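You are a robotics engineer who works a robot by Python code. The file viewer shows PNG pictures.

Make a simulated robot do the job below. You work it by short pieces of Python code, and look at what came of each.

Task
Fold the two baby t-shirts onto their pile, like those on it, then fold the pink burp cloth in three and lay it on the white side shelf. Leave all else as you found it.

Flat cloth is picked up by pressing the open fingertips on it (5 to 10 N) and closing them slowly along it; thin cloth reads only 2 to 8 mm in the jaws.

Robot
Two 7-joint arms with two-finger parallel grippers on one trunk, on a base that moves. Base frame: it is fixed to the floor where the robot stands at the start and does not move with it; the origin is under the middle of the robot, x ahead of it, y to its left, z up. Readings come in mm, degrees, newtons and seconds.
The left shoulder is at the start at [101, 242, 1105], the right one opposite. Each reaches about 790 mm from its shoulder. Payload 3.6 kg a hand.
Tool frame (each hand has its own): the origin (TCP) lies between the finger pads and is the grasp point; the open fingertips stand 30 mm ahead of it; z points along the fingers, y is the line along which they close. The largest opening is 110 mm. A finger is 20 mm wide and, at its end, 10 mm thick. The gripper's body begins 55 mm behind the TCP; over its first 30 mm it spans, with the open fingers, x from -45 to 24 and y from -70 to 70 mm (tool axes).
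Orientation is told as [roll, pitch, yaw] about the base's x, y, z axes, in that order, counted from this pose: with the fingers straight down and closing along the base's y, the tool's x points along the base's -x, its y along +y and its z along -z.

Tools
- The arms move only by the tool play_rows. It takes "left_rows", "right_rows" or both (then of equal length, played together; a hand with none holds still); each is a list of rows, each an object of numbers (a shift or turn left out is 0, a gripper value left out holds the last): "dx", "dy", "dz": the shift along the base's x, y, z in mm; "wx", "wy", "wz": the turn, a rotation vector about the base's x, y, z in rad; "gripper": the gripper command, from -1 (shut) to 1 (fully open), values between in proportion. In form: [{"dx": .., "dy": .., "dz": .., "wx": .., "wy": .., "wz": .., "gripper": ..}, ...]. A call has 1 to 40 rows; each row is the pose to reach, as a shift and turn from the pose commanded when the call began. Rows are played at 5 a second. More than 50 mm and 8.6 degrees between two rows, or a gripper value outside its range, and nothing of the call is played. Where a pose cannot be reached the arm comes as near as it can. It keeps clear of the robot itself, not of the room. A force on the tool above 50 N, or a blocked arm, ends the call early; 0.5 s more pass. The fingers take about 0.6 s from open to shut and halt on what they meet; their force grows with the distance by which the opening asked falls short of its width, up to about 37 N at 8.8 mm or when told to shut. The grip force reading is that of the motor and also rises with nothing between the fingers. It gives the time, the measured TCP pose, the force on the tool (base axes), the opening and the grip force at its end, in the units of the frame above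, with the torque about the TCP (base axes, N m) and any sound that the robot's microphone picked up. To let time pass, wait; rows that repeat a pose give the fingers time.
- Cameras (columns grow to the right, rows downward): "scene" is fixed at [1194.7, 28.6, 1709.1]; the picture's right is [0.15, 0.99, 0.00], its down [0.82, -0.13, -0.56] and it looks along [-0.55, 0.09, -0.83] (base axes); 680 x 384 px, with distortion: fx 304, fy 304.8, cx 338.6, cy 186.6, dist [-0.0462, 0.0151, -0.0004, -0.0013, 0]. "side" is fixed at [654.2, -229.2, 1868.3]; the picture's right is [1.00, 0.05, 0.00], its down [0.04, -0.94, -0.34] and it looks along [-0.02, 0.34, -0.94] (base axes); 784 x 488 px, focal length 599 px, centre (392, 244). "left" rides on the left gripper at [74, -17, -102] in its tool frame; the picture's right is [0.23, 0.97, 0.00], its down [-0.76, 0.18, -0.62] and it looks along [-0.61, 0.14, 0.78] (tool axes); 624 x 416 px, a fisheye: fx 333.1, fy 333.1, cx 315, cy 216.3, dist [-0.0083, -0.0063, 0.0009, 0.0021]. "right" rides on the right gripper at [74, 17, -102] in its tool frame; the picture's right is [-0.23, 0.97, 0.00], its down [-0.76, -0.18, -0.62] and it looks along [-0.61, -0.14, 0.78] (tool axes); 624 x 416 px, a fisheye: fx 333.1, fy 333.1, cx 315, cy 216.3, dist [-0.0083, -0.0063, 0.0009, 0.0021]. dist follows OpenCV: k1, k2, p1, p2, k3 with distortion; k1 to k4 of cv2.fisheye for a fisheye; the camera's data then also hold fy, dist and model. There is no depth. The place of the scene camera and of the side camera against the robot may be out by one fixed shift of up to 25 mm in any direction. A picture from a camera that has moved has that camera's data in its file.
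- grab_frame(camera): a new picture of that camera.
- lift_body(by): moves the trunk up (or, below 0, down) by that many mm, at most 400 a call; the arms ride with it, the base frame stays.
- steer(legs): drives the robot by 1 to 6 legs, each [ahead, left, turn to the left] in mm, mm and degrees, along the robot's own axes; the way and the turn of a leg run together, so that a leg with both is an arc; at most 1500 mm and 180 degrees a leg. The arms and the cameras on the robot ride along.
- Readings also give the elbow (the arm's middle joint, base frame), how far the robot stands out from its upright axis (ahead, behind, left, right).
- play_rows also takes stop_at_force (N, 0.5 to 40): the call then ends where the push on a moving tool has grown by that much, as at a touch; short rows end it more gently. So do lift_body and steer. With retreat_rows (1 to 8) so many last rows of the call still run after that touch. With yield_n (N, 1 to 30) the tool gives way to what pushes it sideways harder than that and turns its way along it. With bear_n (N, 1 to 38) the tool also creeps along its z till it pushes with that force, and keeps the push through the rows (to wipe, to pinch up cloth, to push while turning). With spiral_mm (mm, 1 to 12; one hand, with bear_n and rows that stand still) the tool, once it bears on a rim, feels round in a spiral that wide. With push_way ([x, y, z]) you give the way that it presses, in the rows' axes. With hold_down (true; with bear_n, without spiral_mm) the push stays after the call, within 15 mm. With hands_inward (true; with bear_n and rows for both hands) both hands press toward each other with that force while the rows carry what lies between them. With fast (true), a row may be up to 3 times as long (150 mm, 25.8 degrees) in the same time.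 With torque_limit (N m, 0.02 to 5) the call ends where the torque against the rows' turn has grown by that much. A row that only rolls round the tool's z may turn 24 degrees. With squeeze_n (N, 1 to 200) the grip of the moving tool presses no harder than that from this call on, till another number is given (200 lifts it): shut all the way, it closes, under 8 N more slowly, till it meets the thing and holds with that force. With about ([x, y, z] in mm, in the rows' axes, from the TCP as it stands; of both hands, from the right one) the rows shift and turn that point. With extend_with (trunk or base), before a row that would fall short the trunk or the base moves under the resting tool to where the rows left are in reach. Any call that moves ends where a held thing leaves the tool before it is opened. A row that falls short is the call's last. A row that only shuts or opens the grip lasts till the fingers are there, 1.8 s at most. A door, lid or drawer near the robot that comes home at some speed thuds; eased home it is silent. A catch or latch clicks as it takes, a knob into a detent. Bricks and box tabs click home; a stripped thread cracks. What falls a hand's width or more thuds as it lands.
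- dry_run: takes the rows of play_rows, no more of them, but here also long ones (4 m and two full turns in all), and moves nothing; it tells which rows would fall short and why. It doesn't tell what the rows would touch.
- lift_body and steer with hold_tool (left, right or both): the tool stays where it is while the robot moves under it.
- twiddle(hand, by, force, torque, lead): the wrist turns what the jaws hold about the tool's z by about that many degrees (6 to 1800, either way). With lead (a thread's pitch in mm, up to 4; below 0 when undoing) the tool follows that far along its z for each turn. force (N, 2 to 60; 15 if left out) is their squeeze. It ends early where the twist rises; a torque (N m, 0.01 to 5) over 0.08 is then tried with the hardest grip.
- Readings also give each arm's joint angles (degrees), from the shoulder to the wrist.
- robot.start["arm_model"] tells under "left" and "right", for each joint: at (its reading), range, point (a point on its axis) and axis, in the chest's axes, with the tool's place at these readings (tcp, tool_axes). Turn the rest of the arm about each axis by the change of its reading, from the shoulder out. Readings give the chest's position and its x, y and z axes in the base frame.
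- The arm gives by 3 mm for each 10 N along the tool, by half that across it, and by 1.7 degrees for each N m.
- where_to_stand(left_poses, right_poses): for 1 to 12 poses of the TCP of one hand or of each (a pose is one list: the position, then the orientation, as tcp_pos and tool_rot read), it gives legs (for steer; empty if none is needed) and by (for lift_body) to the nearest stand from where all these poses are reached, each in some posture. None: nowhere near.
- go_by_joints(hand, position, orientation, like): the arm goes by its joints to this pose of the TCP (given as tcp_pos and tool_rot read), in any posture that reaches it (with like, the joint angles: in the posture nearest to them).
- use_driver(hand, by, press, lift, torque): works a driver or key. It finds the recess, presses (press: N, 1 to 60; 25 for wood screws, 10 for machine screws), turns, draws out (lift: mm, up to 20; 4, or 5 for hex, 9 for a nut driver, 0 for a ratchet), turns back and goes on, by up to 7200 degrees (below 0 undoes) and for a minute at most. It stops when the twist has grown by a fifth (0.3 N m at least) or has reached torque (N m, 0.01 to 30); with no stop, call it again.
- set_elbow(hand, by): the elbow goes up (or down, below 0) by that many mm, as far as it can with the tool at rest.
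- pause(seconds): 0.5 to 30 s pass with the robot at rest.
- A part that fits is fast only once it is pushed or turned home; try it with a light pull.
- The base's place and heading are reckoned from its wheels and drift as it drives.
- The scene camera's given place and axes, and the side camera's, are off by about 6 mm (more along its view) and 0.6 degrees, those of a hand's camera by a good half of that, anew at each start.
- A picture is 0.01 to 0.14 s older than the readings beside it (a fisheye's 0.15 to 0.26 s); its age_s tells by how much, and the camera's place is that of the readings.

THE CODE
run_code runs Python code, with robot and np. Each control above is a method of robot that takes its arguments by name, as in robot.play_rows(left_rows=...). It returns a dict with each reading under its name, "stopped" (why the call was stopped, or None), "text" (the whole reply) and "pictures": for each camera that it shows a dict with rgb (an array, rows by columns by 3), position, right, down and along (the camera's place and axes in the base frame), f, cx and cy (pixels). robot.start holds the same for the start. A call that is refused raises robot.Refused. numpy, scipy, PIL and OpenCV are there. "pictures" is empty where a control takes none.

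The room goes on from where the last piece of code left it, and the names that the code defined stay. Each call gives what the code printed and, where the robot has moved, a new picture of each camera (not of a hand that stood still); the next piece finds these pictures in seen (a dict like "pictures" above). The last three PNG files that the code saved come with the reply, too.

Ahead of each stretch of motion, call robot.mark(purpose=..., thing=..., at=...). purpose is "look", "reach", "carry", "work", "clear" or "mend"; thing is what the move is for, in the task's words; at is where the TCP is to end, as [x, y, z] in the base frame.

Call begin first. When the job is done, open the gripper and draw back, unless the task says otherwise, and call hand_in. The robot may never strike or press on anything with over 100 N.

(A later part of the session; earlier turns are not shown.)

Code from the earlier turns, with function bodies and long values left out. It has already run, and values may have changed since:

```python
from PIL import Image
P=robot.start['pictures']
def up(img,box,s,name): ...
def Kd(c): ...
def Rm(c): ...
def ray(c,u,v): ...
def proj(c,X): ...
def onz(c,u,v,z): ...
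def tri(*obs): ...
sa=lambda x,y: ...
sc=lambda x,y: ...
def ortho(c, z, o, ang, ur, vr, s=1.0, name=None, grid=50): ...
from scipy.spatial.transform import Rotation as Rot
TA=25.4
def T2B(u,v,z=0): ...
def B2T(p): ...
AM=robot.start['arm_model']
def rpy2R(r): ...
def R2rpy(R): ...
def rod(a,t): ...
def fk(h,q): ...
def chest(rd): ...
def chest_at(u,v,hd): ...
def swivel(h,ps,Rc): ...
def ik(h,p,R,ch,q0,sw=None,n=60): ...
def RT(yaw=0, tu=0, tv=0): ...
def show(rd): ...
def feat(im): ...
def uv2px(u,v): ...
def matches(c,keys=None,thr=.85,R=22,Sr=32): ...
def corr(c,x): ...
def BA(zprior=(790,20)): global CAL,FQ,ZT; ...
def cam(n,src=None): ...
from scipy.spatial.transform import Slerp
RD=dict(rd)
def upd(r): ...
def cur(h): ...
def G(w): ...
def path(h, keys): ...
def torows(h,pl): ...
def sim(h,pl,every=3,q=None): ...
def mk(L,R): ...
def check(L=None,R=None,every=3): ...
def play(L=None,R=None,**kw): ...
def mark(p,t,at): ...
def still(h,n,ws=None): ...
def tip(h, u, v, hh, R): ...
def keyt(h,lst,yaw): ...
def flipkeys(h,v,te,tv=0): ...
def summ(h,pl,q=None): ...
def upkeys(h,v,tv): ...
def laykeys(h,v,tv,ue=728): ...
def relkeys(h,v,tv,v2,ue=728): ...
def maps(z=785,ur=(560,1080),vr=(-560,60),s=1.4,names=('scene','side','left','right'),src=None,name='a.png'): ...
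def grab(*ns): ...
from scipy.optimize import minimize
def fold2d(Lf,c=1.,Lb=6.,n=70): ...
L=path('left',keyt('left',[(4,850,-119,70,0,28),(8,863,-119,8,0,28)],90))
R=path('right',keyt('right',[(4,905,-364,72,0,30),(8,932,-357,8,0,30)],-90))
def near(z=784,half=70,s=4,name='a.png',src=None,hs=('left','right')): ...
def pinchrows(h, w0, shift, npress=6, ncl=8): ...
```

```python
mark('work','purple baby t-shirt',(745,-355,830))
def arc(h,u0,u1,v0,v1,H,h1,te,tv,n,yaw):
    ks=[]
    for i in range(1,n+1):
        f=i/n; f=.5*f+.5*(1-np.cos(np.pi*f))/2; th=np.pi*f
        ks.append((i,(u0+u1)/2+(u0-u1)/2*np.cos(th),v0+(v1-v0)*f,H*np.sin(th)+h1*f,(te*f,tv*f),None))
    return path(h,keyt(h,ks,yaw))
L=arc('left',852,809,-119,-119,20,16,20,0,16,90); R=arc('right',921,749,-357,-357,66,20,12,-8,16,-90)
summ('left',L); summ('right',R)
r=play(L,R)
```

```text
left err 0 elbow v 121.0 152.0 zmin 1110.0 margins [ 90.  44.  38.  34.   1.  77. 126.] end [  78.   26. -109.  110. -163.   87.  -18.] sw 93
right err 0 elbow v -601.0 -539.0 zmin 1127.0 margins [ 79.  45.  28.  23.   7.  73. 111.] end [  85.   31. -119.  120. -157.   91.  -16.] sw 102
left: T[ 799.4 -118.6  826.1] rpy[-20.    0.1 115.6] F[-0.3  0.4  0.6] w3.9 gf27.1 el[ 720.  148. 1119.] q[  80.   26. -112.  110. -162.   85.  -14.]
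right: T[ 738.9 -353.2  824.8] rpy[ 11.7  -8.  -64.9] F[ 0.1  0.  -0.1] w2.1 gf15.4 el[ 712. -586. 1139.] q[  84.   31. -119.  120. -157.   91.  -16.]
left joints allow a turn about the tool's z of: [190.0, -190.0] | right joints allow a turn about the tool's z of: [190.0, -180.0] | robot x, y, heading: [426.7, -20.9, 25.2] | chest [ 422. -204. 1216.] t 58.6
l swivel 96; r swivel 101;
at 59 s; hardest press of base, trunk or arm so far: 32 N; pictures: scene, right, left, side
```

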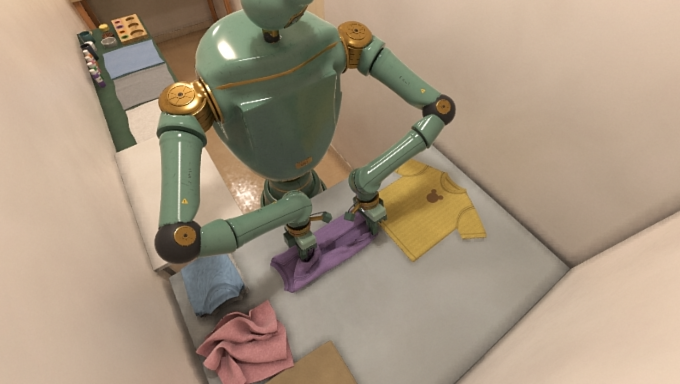

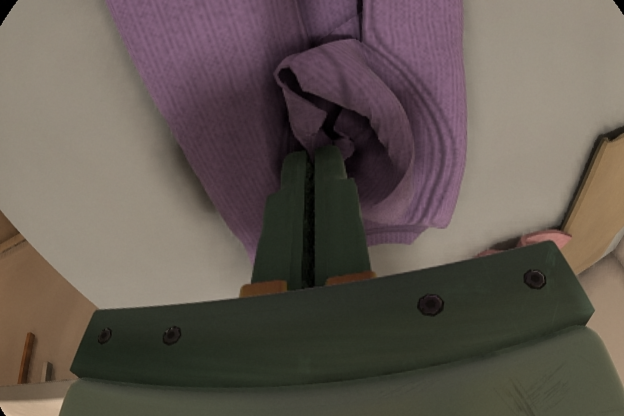

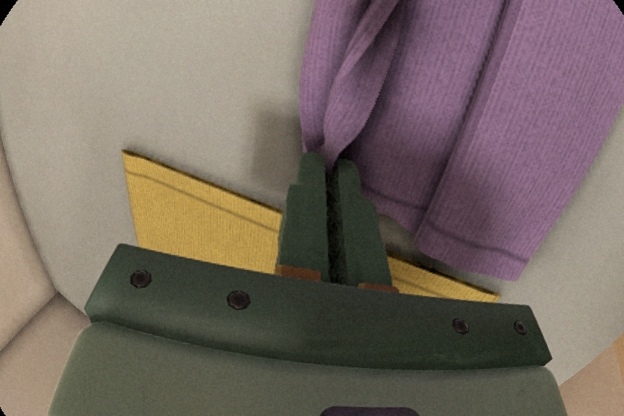

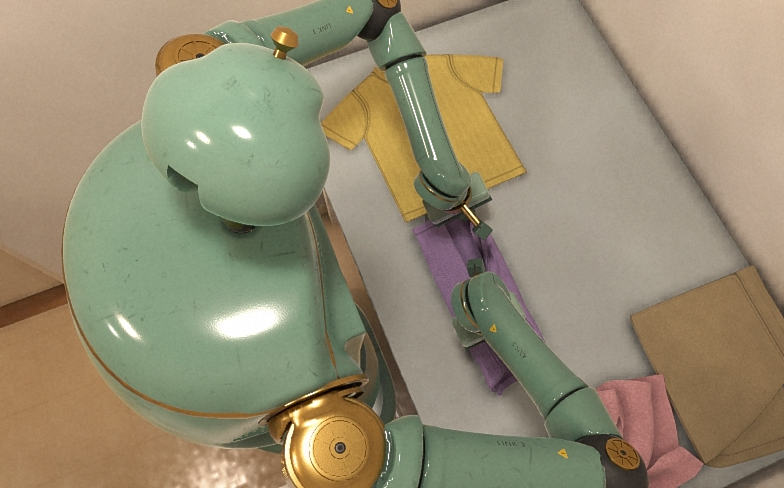

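```python
maps(z=792,ur=(660,900),vr=(-500,-60),s=2)
up(seen['right']['rgb'],(200,0,500,260),4,'b.png')
up(seen['scene']['rgb'],(255,190,400,305),8,'c.png')
```

```text
at 59 s; hardest press of base, trunk or arm so far: 32 N; pictures: a.png, b.png, c.png
```

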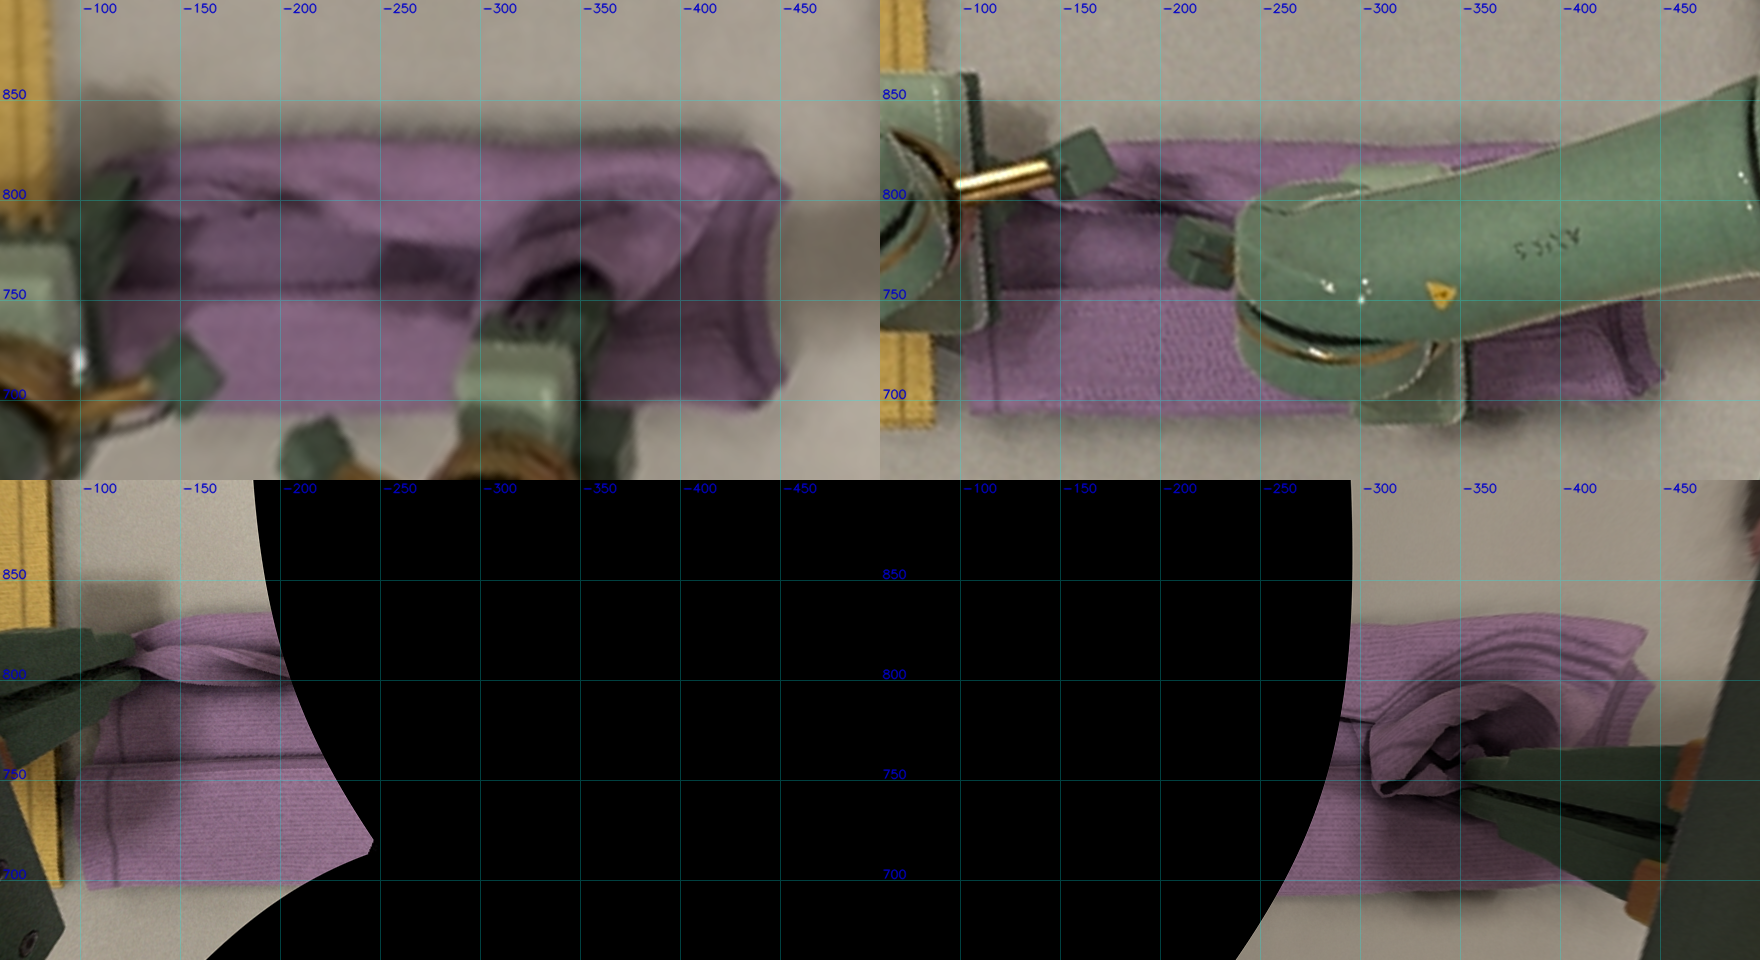

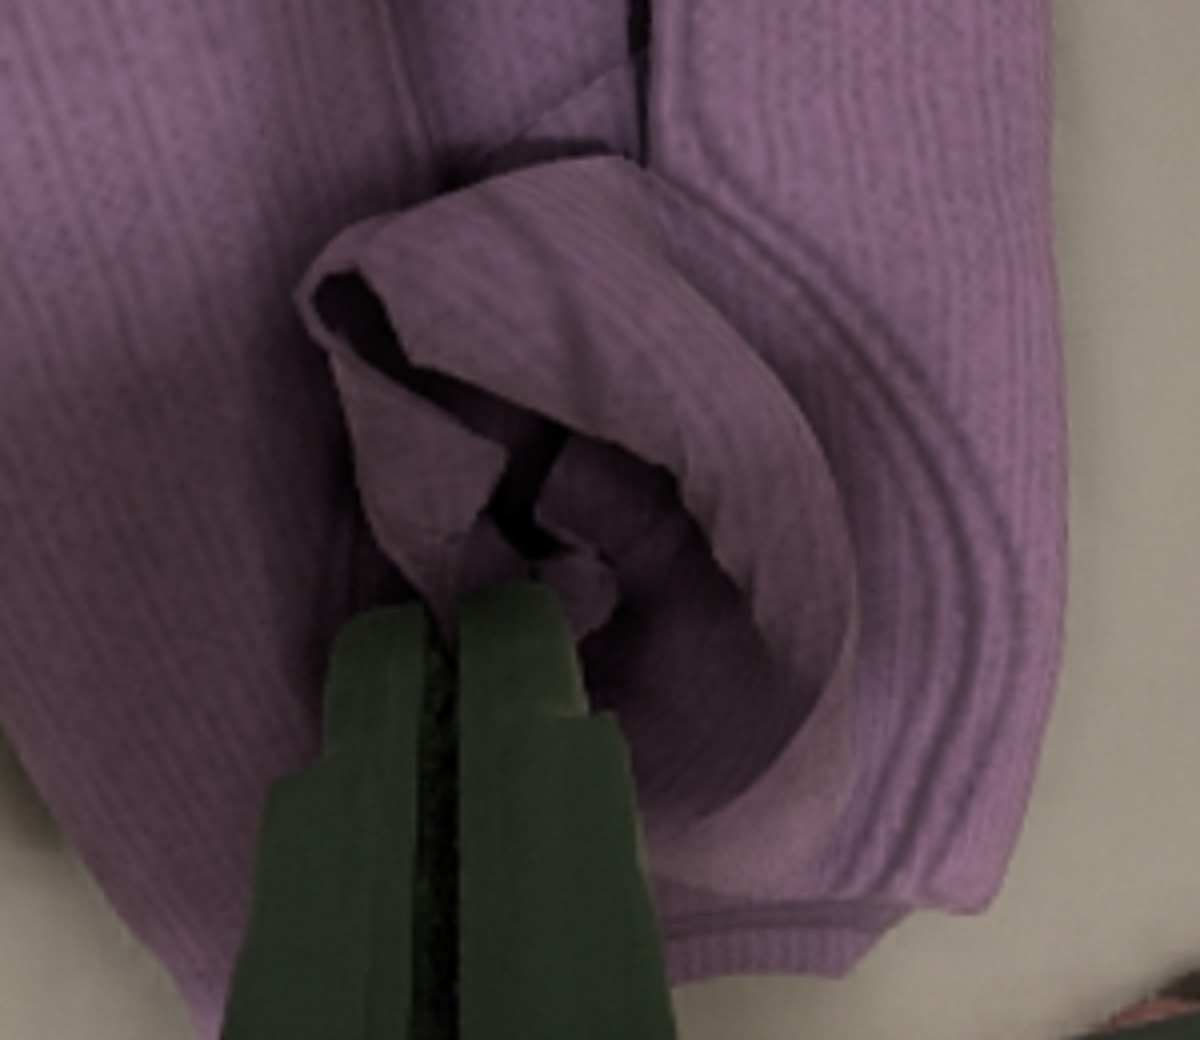

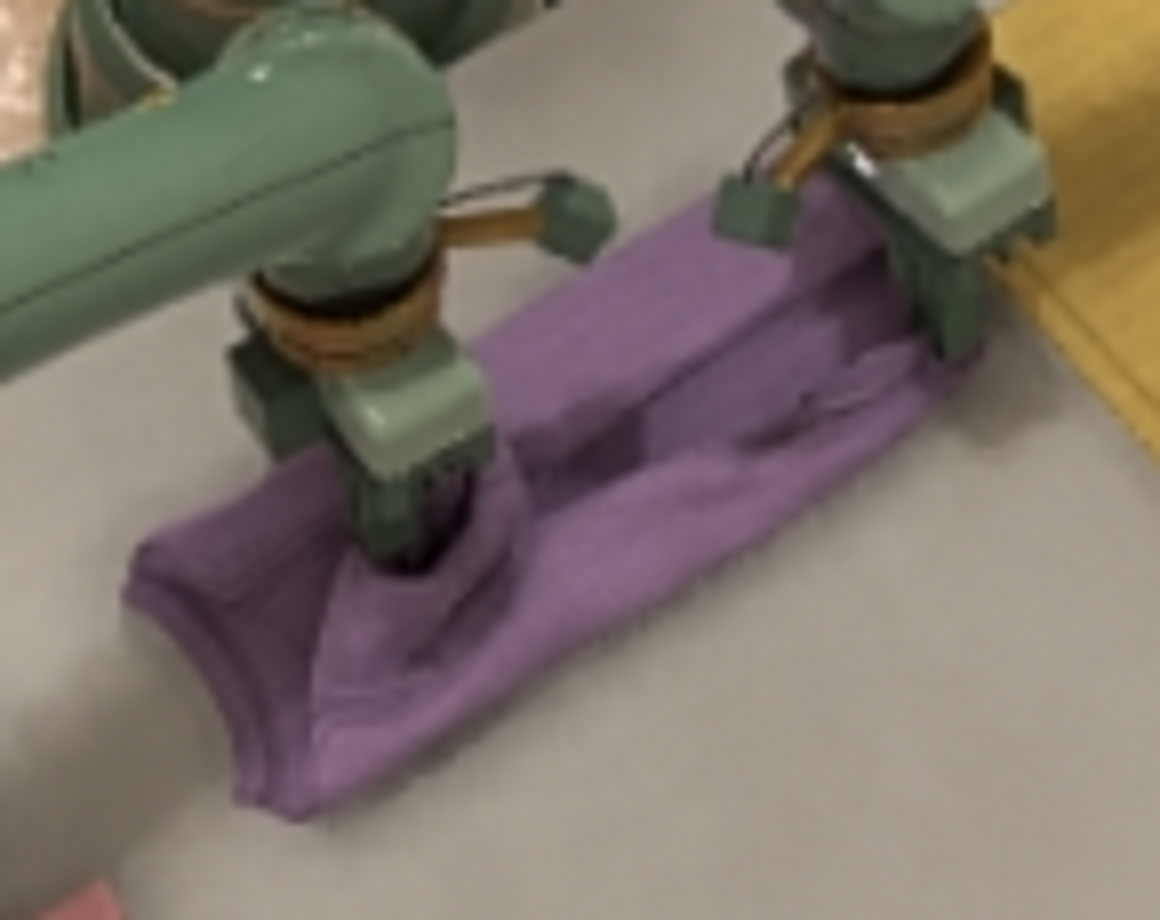

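```python
mark('work','purple baby t-shirt',(700,-357,840))
L=path('left',keyt('left',[(4,803,-119,15,(20,0),None),(5,803,-119,15,(20,0),4),(7,798,-119,15,(18,0),18),(12,762,-119,14,(12,0),18),(14,752,-119,30,(8,0),20),(18,755,-119,90,(0,0),28)],90))
R=path('right',keyt('right',[(4,712,-357,28,(6,-10),None),(5,710,-357,27,(6,-10),3),(7,704,-357,26,(5,-10),18),(12,680,-357,34,(0,-10),18),(14,678,-357,55,(0,-10),20),(18,700,-357,110,(0,-10),28)],-90))
summ('left',L); summ('right',R)
r=play(L,R)
SN=grab(); maps(z=792,ur=(660,900),vr=(-500,-60),s=2,src=SN)
```

```text
left err 0 elbow v 147.0 160.0 zmin 1119.0 margins [ 82.  49.  35.  28.   2.  71. 144.] end [  88.   28. -103.  115. -132.   93.  -28.] sw 94
right err 0 elbow v -595.0 -581.0 zmin 1138.0 margins [ 76.  53.  28.  14.   8.  63. 150.] end [  94.   33. -111.  130. -137.  101.  -22.] sw 99
left: T[ 755.4 -119.   906.8] rpy[  0.2   0.3 115.1] F[-0.3 -0.3 -0.4] w28.1 gf0.0 el[ 725.  161. 1165.] q[  88.   29. -103.  116. -132.   93.  -28.]
right: T[ 697.9 -351.7  918.1] rpy[ -0.5  -9.9 -64.4] F[-0.1  0.  -0.4] w27.8 gf0.0 el[ 716. -595. 1192.] q[  94.   33. -111.  130. -136.  101.  -22.]
left joints allow a turn about the tool's z of: [160.0, -220.0] | right joints allow a turn about the tool's z of: [220.0, -170.0] | robot x, y, heading: [426.7, -20.9, 25.2] | chest [ 422. -204. 1216.] t 63.0
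l swivel 94; r swivel 100;
at 63 s; hardest press of base, trunk or arm so far: 32 N; pictures: scene, right, left, side, a.png
```

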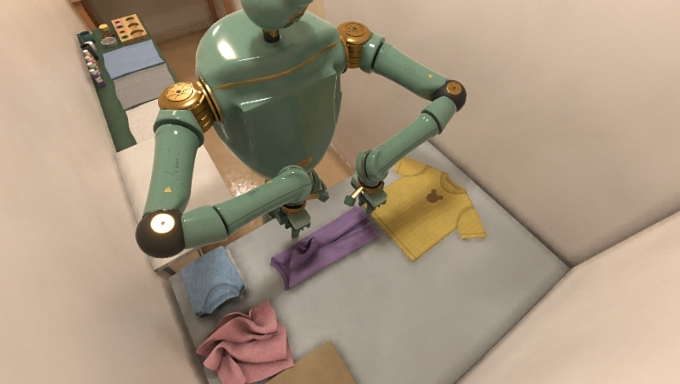

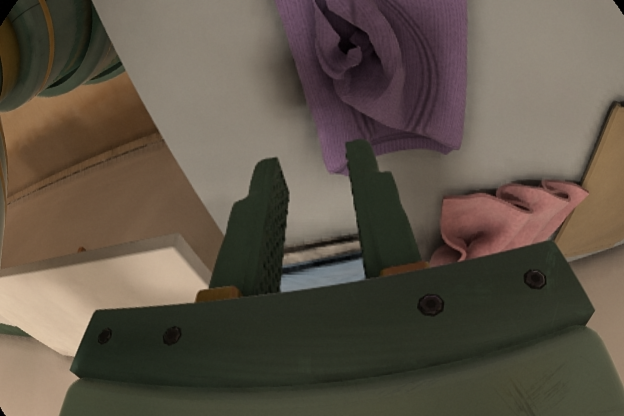

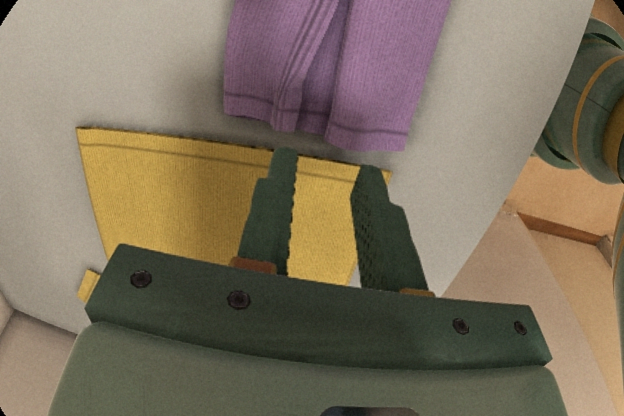

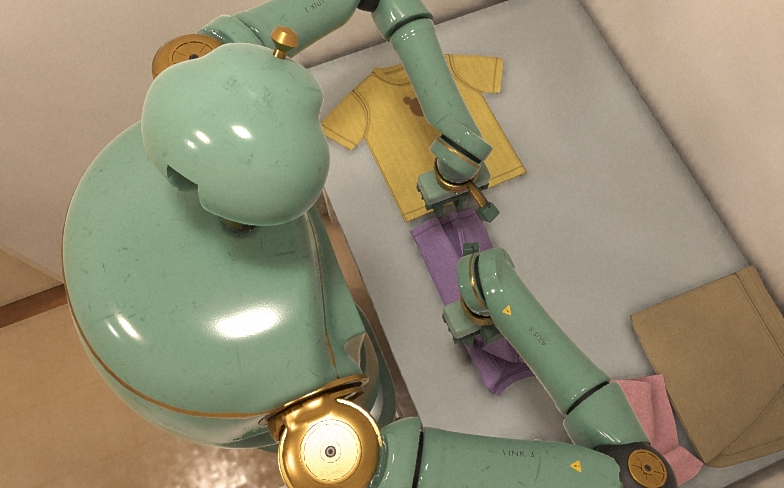

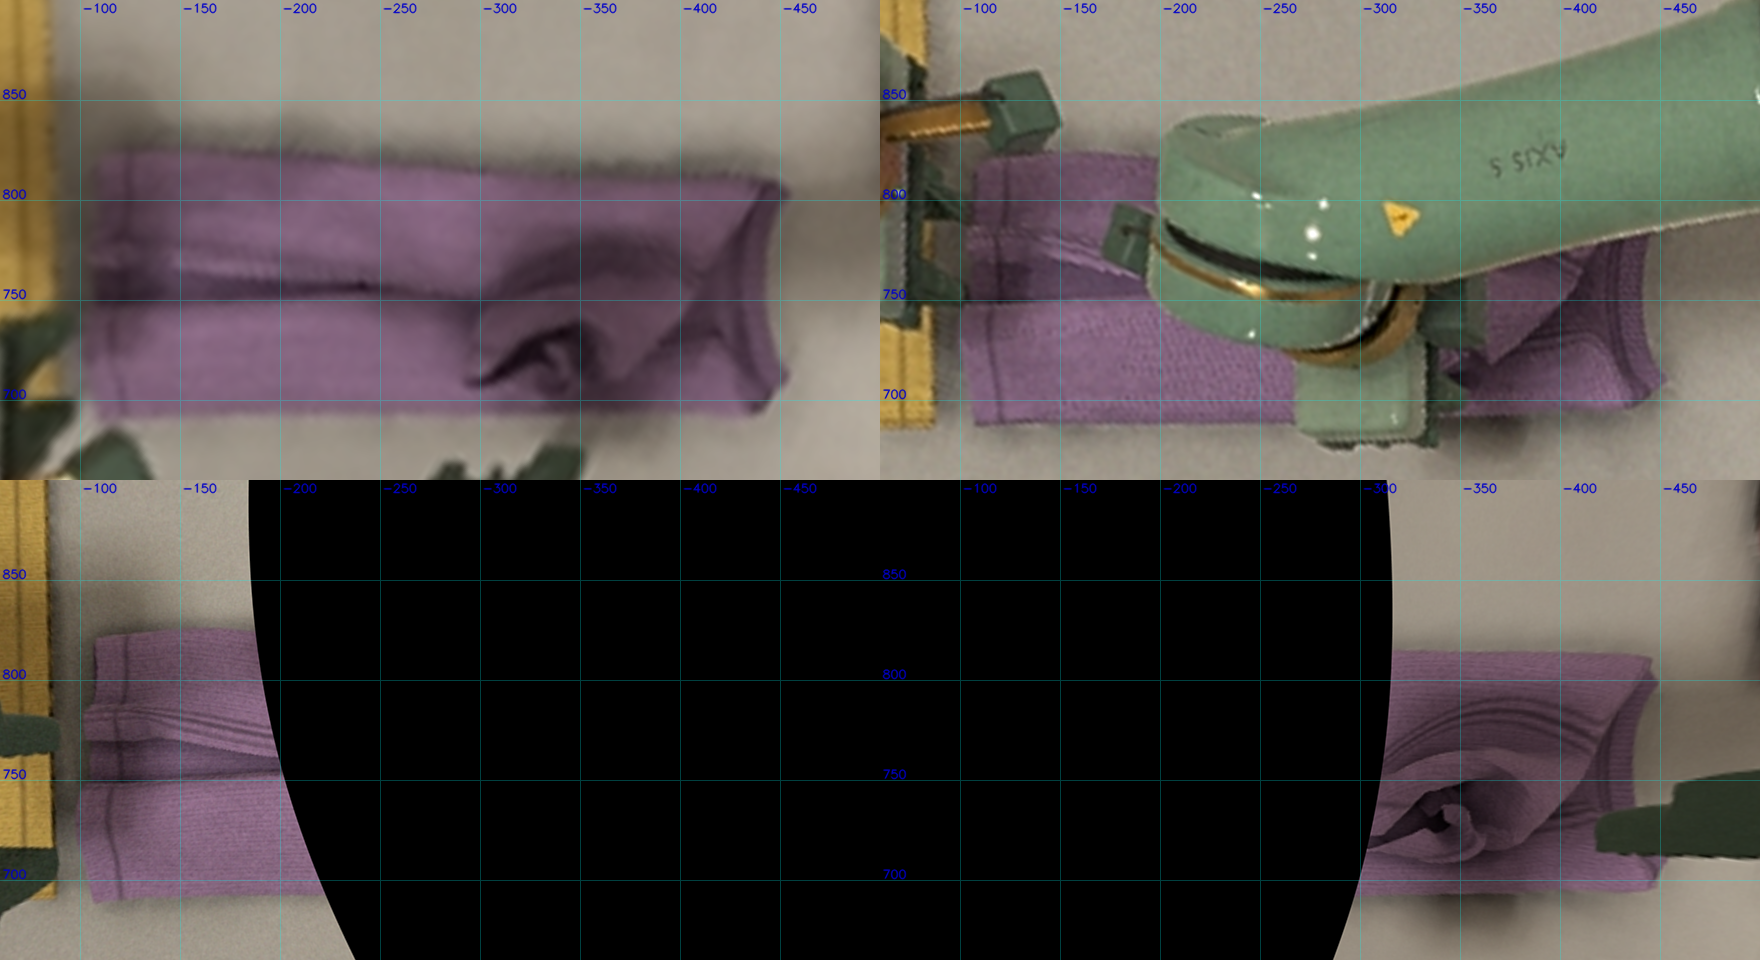

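```python
up(SN['right']['rgb'],(260,0,490,190),6,'a.png')
up(SN['scene']['rgb'],(262,200,385,295),10,'b.png')
up(SN['left']['rgb'],(200,0,470,170),5,'c.png')
```

```text
at 63 s; hardest press of base, trunk or arm so far: 32 N; pictures: a.png, b.png, c.png
```

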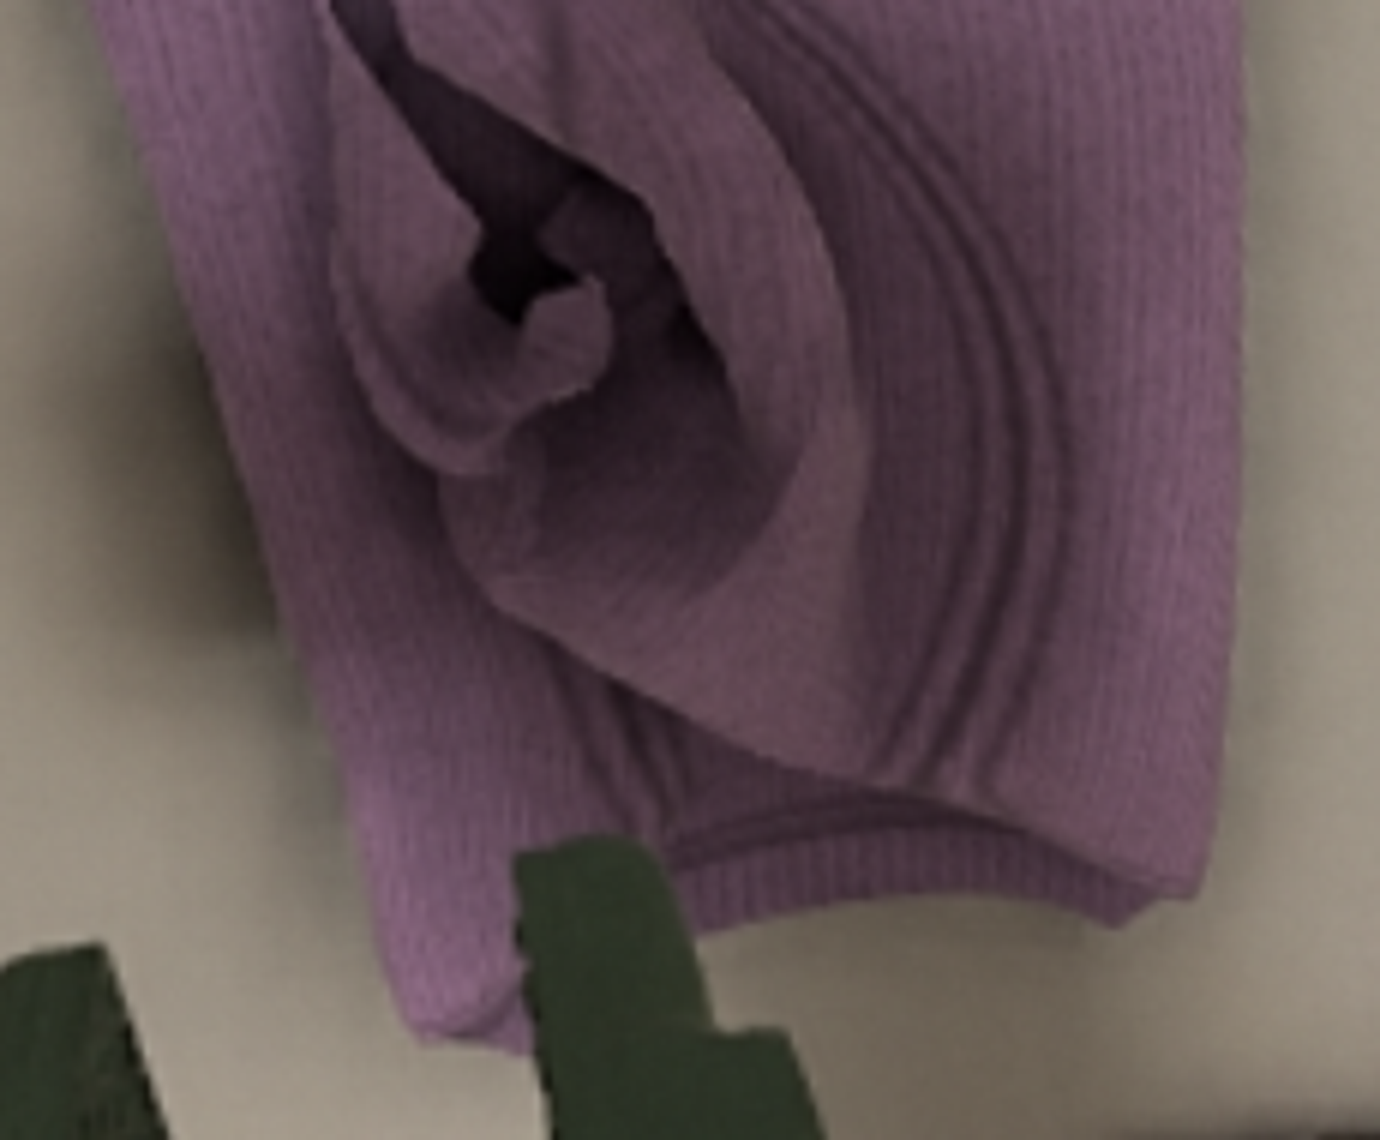

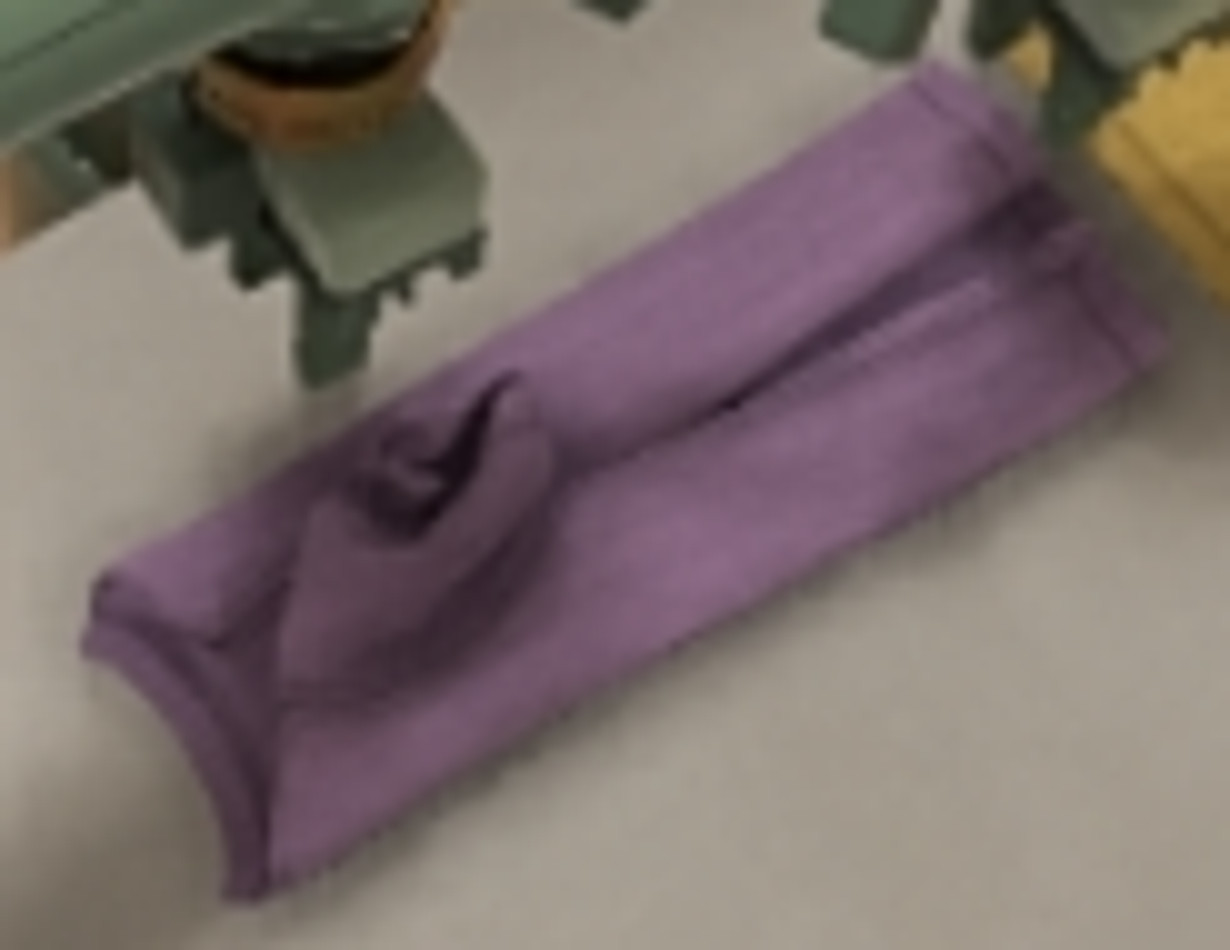

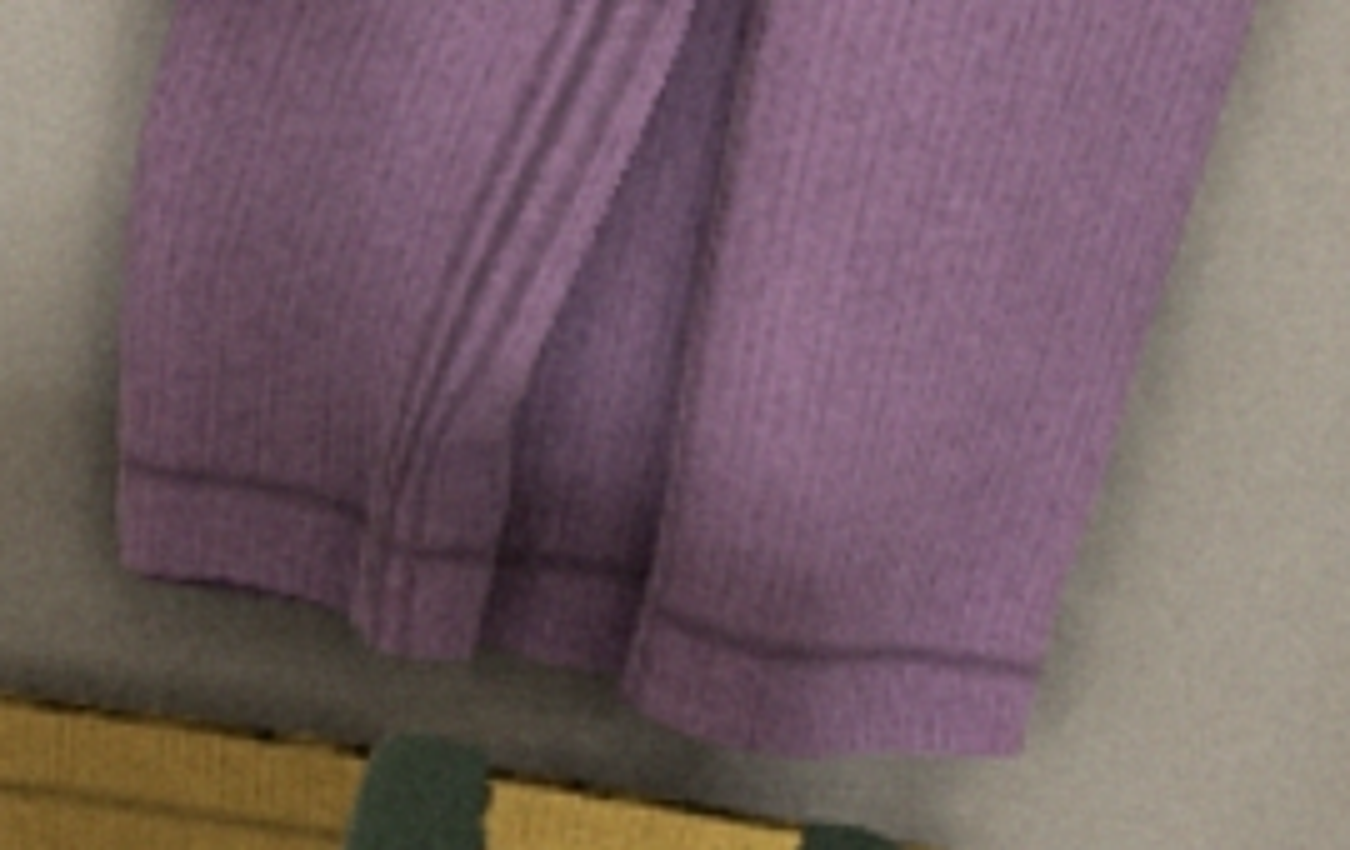

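```python
cs,cr,cl,cd=[cam(n,SN) for n in ('scene','right','left','side')]
pa=lambda x,y:(260+(x+.5)/6-.5,(y+.5)/6-.5); pb=lambda x,y:(262+(x+.5)/10-.5,200+(y+.5)/10-.5); pc=lambda x,y:(200+(x+.5)/5-.5,(y+.5)/5-.5)
for k,(a,b) in {'curl':((570,320),(425,485)),'rim':((720,370),(410,525)),'rim2':((640,195),(465,495)),'toptip':((490,590),(315,505)),'colF':((1115,928),(232,900)),'shF':((1190,893),(268,895)),'shN':((420,1035),(105,575)),'seam':((950,795),(280,700))}.items():
    X,e=tri((cr,*pa(*a)),(cs,*pb(*b))); print(k,B2T(X),np.array(e))
for k,(a,b) in {'hemN':((1020,750),(930,62)),'flap1':((625,695),(1040,170)),'flap2':((475,660),(1075,220)),'hemF':((125,570),(1172,335))}.items():
    X,e=tri((cl,*pc(*a)),(cs,*pb(*b))); print(k,B2T(X),np.array(e))
```

```text
curl [ 732.  -339.5  808.3] [0.6 0.6]
rim [ 744.3 -348.8  811.7] [3.4 3.4]
rim2 [ 741.1 -329.3  804. ] [1.8 1.8]
toptip [ 717.8 -371.1  806.2] [0.9 0.9]
colF [ 801.9 -453.4  785.7] [1.4 1.4]
shF [ 809.9 -443.3  793.1] [0.4 0.4]
shN [ 698.  -436.8  802.3] [0.5 0.5]
seam [ 768.1 -410.4  808.2] [2.2 2.2]
hemN [ 698.9 -118.8  814.6] [1.8 1.8]
flap1 [ 749.4 -108.6  802.9] [1.5 1.5]
flap2 [ 770.  -108.9  800.4] [2.1 2.1]
hemF [ 820.1 -108.3  794.2] [0. 0.]
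at 63 s; hardest press of base, trunk or arm so far: 32 N; pictures: none, as the robot has not moved
```

```python
X,e=tri((cam('scene',P),*sa(438,360)),(cam('side',P),*sc(349,1068))); print('shelf corner',B2T(X),e)
ZS=X[2]
for k,p in {'far right':(166,510),'near right':(47,158),'near left':(279,74)}.items(): print(k,B2T(onz(cam('scene',P),*sa(*p),ZS)))
for k,p in {'tab NR':(210,533),'tab NL':(968,107),'tab FL':(1415,503)}.items(): print(k,B2T(onz(cam('scene',P),*sa(*p),782)))
def chest_now(u,v,hd):
    # chest for another stand with the present trunk height
    c,Rc=chest(RD); x,y,h0=RD['robot x, y, heading']; Rz=rod([0,0,1],np.radians(hd+TA-h0))
    return T2B(u,v)+Rz@(c-np.array([x,y,0])),Rz@Rc
def options(h,p,R,ch,sws=range(0,181,20),br=(1,-1)):
    out=[]; lim=np.array(AM[h]['range']); big=AM[h]['range']; AM[h]['range']=[[-400,400]]*3+[[2,170]]+[[-400,400],[-179,179],[-400,400]]
    try:
        for b in br:
            for sw in sws:
                for q5 in (-120,60):
                    q,e,el,s=ik(h,T2B(*p),R,ch,[80,30,-sw,100,q5,b*90,0],sw,n=80)
                    Rr=ch[1]@fk(h,q)[1]
                    if e<2 and abs(s-sw)<2 and np.abs(Rr-R).max()<.02 and q[5]*b>0:
                        q=(q+180)%360-180; mg=np.minimum(q-lim[:,0],lim[:,1]-q)
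                        if mg.min()>0: out.append((b,sw,q.round(),el.round(),round(mg.min())))
                        break
    finally: AM[h]['range']=big
    return out
ch=chest(RD)
for tv in (0,-25):
    for yaw in (90,-90):
        R=RT(yaw,0,tv); p=tip('right',597,-620,42,R)
        for o in options('right',p,R,ch): print('right',tv,yaw,o)
```

```text
shelf corner [ 557.3 -448.6  842.5] [np.float64(0.8103114874029316), np.float64(0.8103114874028962)]
far right [ 558.2 -741.   842.5]
near right [  16.7 -737.7  842.5]
near left [  41.7 -443.6  842.5]
tab NR [ 570.3 -729.1  782. ]
tab NL [572.4 327.1 782. ]
tab FL [1264.3  329.9  782. ]
right 0 90 (1, 40, array([-22.,  20.,  32., 134., 153., 148.,  22.]), array([ 324., -569.,  951.]), 10)
right 0 90 (1, 80, array([ -43.,   52.,   26.,  134., -161.,  105.,   78.]), array([ 319., -699., 1076.]), 3)
right 0 90 (1, 120, array([  70.,  100., -110.,  134., -140.,   65.,  116.]), array([ 412., -758., 1218.]), 10)
right 0 90 (1, 140, array([ 169.,   74.,  141.,  134., -138.,   46.,  136.]), array([ 484., -751., 1274.]), 1)
right 0 90 (-1, 40, array([ -22.,   20.,   32.,  134.,   94., -148.,  -37.]), array([ 324., -569.,  951.]), 10)
right 0 90 (-1, 60, array([ -32.,   36.,   27.,  134.,   89., -126.,  -38.]), array([ 308., -640., 1007.]), 10)
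right 0 90 (-1, 80, array([ -43.,   52.,   26.,  134.,   85., -105.,  -36.]), array([ 319., -699., 1076.]), 10)
right 0 90 (-1, 140, array([169.,  74., 141., 134.,  66., -46., -20.]), array([ 485., -751., 1274.]), 1)
right 0 90 (-1, 180, array([-47., 138., -26., 134.,   5., -21.,  46.]), array([ 635., -666., 1323.]), 9)
right 0 -90 (1, 40, array([ -22.,   20.,   32.,  134.,  153.,  148., -158.]), array([ 324., -569.,  951.]), 10)
right 0 -90 (1, 80, array([ -43.,   52.,   26.,  134., -161.,  105., -102.]), array([ 319., -699., 1076.]), 3)
right 0 -90 (1, 120, array([  71.,  100., -110.,  134., -140.,   65.,  -64.]), array([ 412., -758., 1217.]), 10)
right 0 -90 (1, 140, array([ 169.,   74.,  141.,  134., -138.,   46.,  -44.]), array([ 484., -751., 1274.]), 1)
right 0 -90 (-1, 40, array([ -22.,   20.,   32.,  134.,   94., -148.,  143.]), array([ 324., -569.,  951.]), 10)
right 0 -90 (-1, 60, array([ -32.,   36.,   27.,  134.,   89., -126.,  142.]), array([ 308., -640., 1007.]), 10)
right 0 -90 (-1, 80, array([ -43.,   52.,   26.,  134.,   85., -105.,  144.]), array([ 319., -699., 1076.]), 10)
right 0 -90 (-1, 120, array([  69.,  100., -108.,  134.,   75.,  -65.,  151.]), array([ 413., -758., 1218.]), 10)
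right 0 -90 (-1, 140, array([169.,  74., 141., 134.,  66., -46., 160.]), array([ 484., -751., 1274.]), 1)
right -25 90 (1, 0, array([-14., -11.,  26., 140., 110., 130.,   7.]), array([ 356., -401.,  916.]), 4)
right -25 90 (1, 20, array([-20.,   6.,  17., 140., 114., 141.,  19.]), array([ 323., -488.,  927.]), 4)
right -25 90 (1, 40, array([-25.,  24.,  10., 140., 123., 145.,  36.]), array([ 316., -577.,  958.]), 4)
right -25 90 (1, 60, array([-27.,  42.,   2., 140., 139., 140.,  60.]), array([ 336., -655., 1006.]), 4)
right -25 90 (1, 80, array([-26.,  60.,  -7., 140., 157., 129.,  87.]), array([ 379., -714., 1065.]), 4)
right -25 90 (-1, 0, array([ -14.,  -11.,   26.,  140.,   24., -130.,  -79.]), array([ 356., -401.,  916.]), 4)
right -25 90 (-1, 20, array([ -20.,    6.,   17.,  140.,   42., -141.,  -52.]), array([ 324., -488.,  927.]), 4)
right -25 90 (-1, 40, array([ -25.,   24.,   10.,  140.,   58., -145.,  -28.]), array([ 317., -577.,  958.]), 4)
right -25 90 (-1, 60, array([ -27.,   42.,    2.,  140.,   67., -140.,  -12.]), array([ 336., -655., 1006.]), 4)
right -25 90 (-1, 80, array([ -26.,   60.,   -7.,  140.,   70., -129.,    0.]), array([ 379., -715., 1065.]), 4)
right -25 90 (-1, 100, array([  -9.,   77.,  -31.,  140.,   69., -115.,    9.]), array([ 442., -747., 1128.]), 4)
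right -25 90 (-1, 120, array([  94.,   79., -141.,  140.,   67., -100.,   18.]), array([ 515., -749., 1187.]), 4)
right -25 -90 (1, 20, array([ -20.,    6.,   17.,  140.,  114.,  141., -161.]), array([ 324., -489.,  927.]), 4)
right -25 -90 (1, 40, array([ -25.,   24.,   10.,  140.,  123.,  145., -144.]), array([ 317., -577.,  958.]), 4)
right -25 -90 (1, 60, array([ -27.,   42.,    2.,  140.,  139.,  140., -120.]), array([ 336., -655., 1006.]), 4)
right -25 -90 (1, 80, array([-26.,  60.,  -7., 140., 157., 129., -93.]), array([ 379., -714., 1065.]), 4)
right -25 -90 (-1, 0, array([ -14.,  -11.,   26.,  140.,   24., -130.,  101.]), array([ 356., -401.,  916.]), 4)
right -25 -90 (-1, 20, array([ -20.,    6.,   17.,  140.,   43., -141.,  128.]), array([ 324., -489.,  927.]), 4)
right -25 -90 (-1, 40, array([ -25.,   24.,   10.,  140.,   58., -145.,  151.]), array([ 317., -577.,  958.]), 4)
right -25 -90 (-1, 60, array([ -27.,   42.,    2.,  140.,   67., -140.,  168.]), array([ 336., -655., 1006.]), 4)
right -25 -90 (-1, 120, array([  93.,   80., -141.,  140.,   67., -100., -162.]), array([ 514., -750., 1186.]), 4)
at 63 s; hardest press of base, trunk or arm so far: 32 N; pictures: none, as the robot has not moved
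```

```python
def runsim(h,poses,ch,q,n=6,verbose=False):
    q=np.array(q,float); x,Rx,_,_=fk(h,q); p0=B2T(ch[1]@x+ch[0]); Ra=ch[1]@Rx; E=[];Q=[];er=[]
    for p,R in poses:
        sl=Slerp([0,1],Rot.from_matrix([Ra,R]))
        for f in np.arange(1,n+1)/n:
            q,e,el,s=ik(h,T2B(*(p0+(p-p0)*f)),sl(f).as_matrix(),ch,q); E.append(el);Q.append(q);er.append(e)
        if verbose: print('  ',p.round(),'err',round(e),'el',el.round(),'sw',round(s),q.round())
        p0,Ra=p,R
    E=np.array(E);Q=np.array(Q); lim=np.array(AM[h]['range']); mg=np.minimum(Q-lim[:,0],lim[:,1]-Q).min(0)
    return f"err {max(er):.0f} elbow v {E[:,1].min():.0f}..{E[:,1].max():.0f} zmin {E[:,2].min():.0f} margins {mg.round()}",q
def ps(h,u,v,hh,yaw,tu=0,tv=0):
    R=RT(yaw,tu,tv); return tip(h,u,v,hh,R),R
seq=[ps('right',757,-125,60,0),ps('right',757,-125,0,0),ps('right',757,-270,140,0,0,15),ps('right',757,-430,35,0,0,35),ps('right',757,-450,80,0,0,20),ps('right',757,-290,70,0),ps('right',757,-290,0,0),ps('right',757,-380,220,-20),ps('right',770,-620,220,-90,10),ps('right',680,-620,110,-90,10),ps('right',597,-620,42,-90,8),ps('right',585,-620,120,-90,0)]
for u0,v0,hd in [(230,-115,0),(200,-115,0),(170,-115,0),(200,-115,6),(200,-90,-5),(200,-140,8),(200,-70,0)]:
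    ch=chest_now(u0,v0,hd); x=fk('left',RD['left_joint angles'])[2][3]
    print((u0,v0,hd),runsim('right',seq,ch,RD['right_joint angles'])[0],'left elbow',B2T(ch[1]@x+ch[0]).round())
print(runsim('right',seq,chest_now(200,-115,0),RD['right_joint angles'],verbose=True)[0])
```

```text
(230, -115, 0) err 0 elbow v -672..-328 zmin 1096 margins [54. 22. 23. 22. 31. 68.  0.] left elbow [ 578.  250. 1165.]
(200, -115, 0) err 0 elbow v -669..-299 zmin 1095 margins [55. 17. 22. 23. 32. 68.  0.] left elbow [ 548.  250. 1165.]
(170, -115, 0) err 8 elbow v -662..-248 zmin 1097 margins [56.  7. 22. 14. 32. 69.  0.] left elbow [ 518.  250. 1165.]
(200, -115, 6) err 0 elbow v -663..-324 zmin 1096 margins [55. 29. 22. 22. 31. 68.  0.] left elbow [ 508.  284. 1165.]
(200, -90, -5) err 1 elbow v -644..-271 zmin 1098 margins [56. 11. 21. 23. 32. 68.  0.] left elbow [ 578.  243. 1165.]
(200, -140, 8) err 0 elbow v -685..-329 zmin 1096 margins [56. 28. 23. 22. 31. 68.  0.] left elbow [ 494.  269. 1165.]
(200, -70, 0) err 0 elbow v -624..-302 zmin 1098 margins [53. 26. 20. 22. 32. 69.  0.] left elbow [ 548.  295. 1165.]
   [ 755. -125.  868.] err 0 el [ 573. -324. 1163.] sw 107 [  90.   -1. -113.   52. -105.   80. -149.]
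   [ 755. -125.  808.] err 0 el [ 559. -299. 1120.] sw 105 [  81.   -6. -113.   40. -105.   76. -153.]
   [ 755. -278.  947.] err 0 el [ 541. -507. 1206.] sw 102 [  97.   34. -106.   80.  -97.   76. -159.]
   [ 755. -447.  838.] err 0 el [ 484. -550. 1095.] sw 88 [  67.   43.  -75.   48.  -90.   85. -172.]
   [ 755. -460.  887.] err 0 el [ 487. -575. 1163.] sw 102 [  85.   49. -100.   65.  -90.   77. -172.]
   [ 755. -290.  878.] err 0 el [ 561. -463. 1195.] sw 113 [  96.   24. -117.   74. -104.   74. -153.]
   [ 755. -290.  808.] err 0 el [ 560. -443. 1148.] sw 112 [  87.   20. -117.   64. -104.   68. -154.]
   [ 755. -380. 1028.] err 0 el [ 517. -533. 1280.] sw 111 [ 115.   39. -118.   83. -101.   91. -148.]
   [ 763. -620. 1028.] err 0 el [ 443. -615. 1252.] sw 105 [ 113.   60. -117.   67. -103.   85. -110.]
   [ 673. -620.  918.] err 0 el [ 374. -653. 1214.] sw 108 [ 105.   75. -120.   89. -109.   68.  -94.]
   [ 591. -620.  850.] err 0 el [ 328. -666. 1199.] sw 115 [  98.   83. -125.   99. -114.   57.  -86.]
   [ 583. -620.  928.] err 0 el [ 312. -669. 1209.] sw 103 [ 109.   87. -120.  102. -118.   86.  -99.]
err 0 elbow v -669..-299 zmin 1095 margins [55. 17. 22. 23. 32. 68.  0.]
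at 63 s; hardest press of base, trunk or arm so far: 32 N; pictures: none, as the robot has not moved
```

```python
def stand(): 
    x,y,h0=RD['robot x, y, heading']; p=B2T([x,y,0]); return p[0],p[1],h0-TA
def leg(u,v,hd):
    u0,v0,h0=stand(); th=np.radians(hd-h0); a=np.radians(h0)+th/2; d=np.array([u-u0,v-v0])
    k=1 if abs(th)<1e-6 else (th/2)/np.sin(th/2)
    return [float(k*(d[0]*np.cos(a)+d[1]*np.sin(a))),float(k*(-d[0]*np.sin(a)+d[1]*np.cos(a))),float(hd-h0)]
def elbows_at(u,v,hd):
    ch=chest_now(u,v,hd); return [B2T(ch[1]@fk(h,RD[h+'_joint angles'])[2][3]+ch[0]).round() for h in ('left','right')]
tgt=(205,-84,-7)
print(elbows_at(*tgt),leg(*tgt))
print(runsim('right',seq,chest_now(*tgt),RD['right_joint angles'])[0])
assert elbows_at(*tgt)[0][1]<245
mark('reach','purple baby t-shirt',(757,-125,812))
r=upd(robot.steer(legs=[leg(*tgt)])); show(r); print(stand())
```

```text
[array([ 595.,  236., 1165.]), array([ 496., -514., 1191.])] [-178.65826700202012, 106.9685889354938, -6.800000000000001]
err 1 elbow v -638..-265 zmin 1099 margins [56.  9. 21. 19. 32. 68.  0.]
left: T[593.6 -48.9 906.3] rpy[  0.1   0.3 107.7] F[ 0.1 -0.2 -0.2] w28.1 gf0.2 el[ 600.  233. 1165.] q[  88.   29. -103.  116. -132.   93.  -28.]
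right: T[ 506.7 -272.   918.2] rpy[ -0.4  -9.9 -71.8] F[-0.3 -0.3  0. ] w27.8 gf0.1 el[ 494. -516. 1192.] q[  94.   33. -111.  130. -136.  101.  -22.]
robot x, y, heading: [227.7, 10.5, 18.0] | chest [ 252.  -90. 1216.] t 65.0
(np.float64(210.1932650857066), np.float64(-88.18350930083164), -7.399999999999999)
at 65 s; hardest press of base, trunk or arm so far: 32 N; pictures: scene, right, left, side
```

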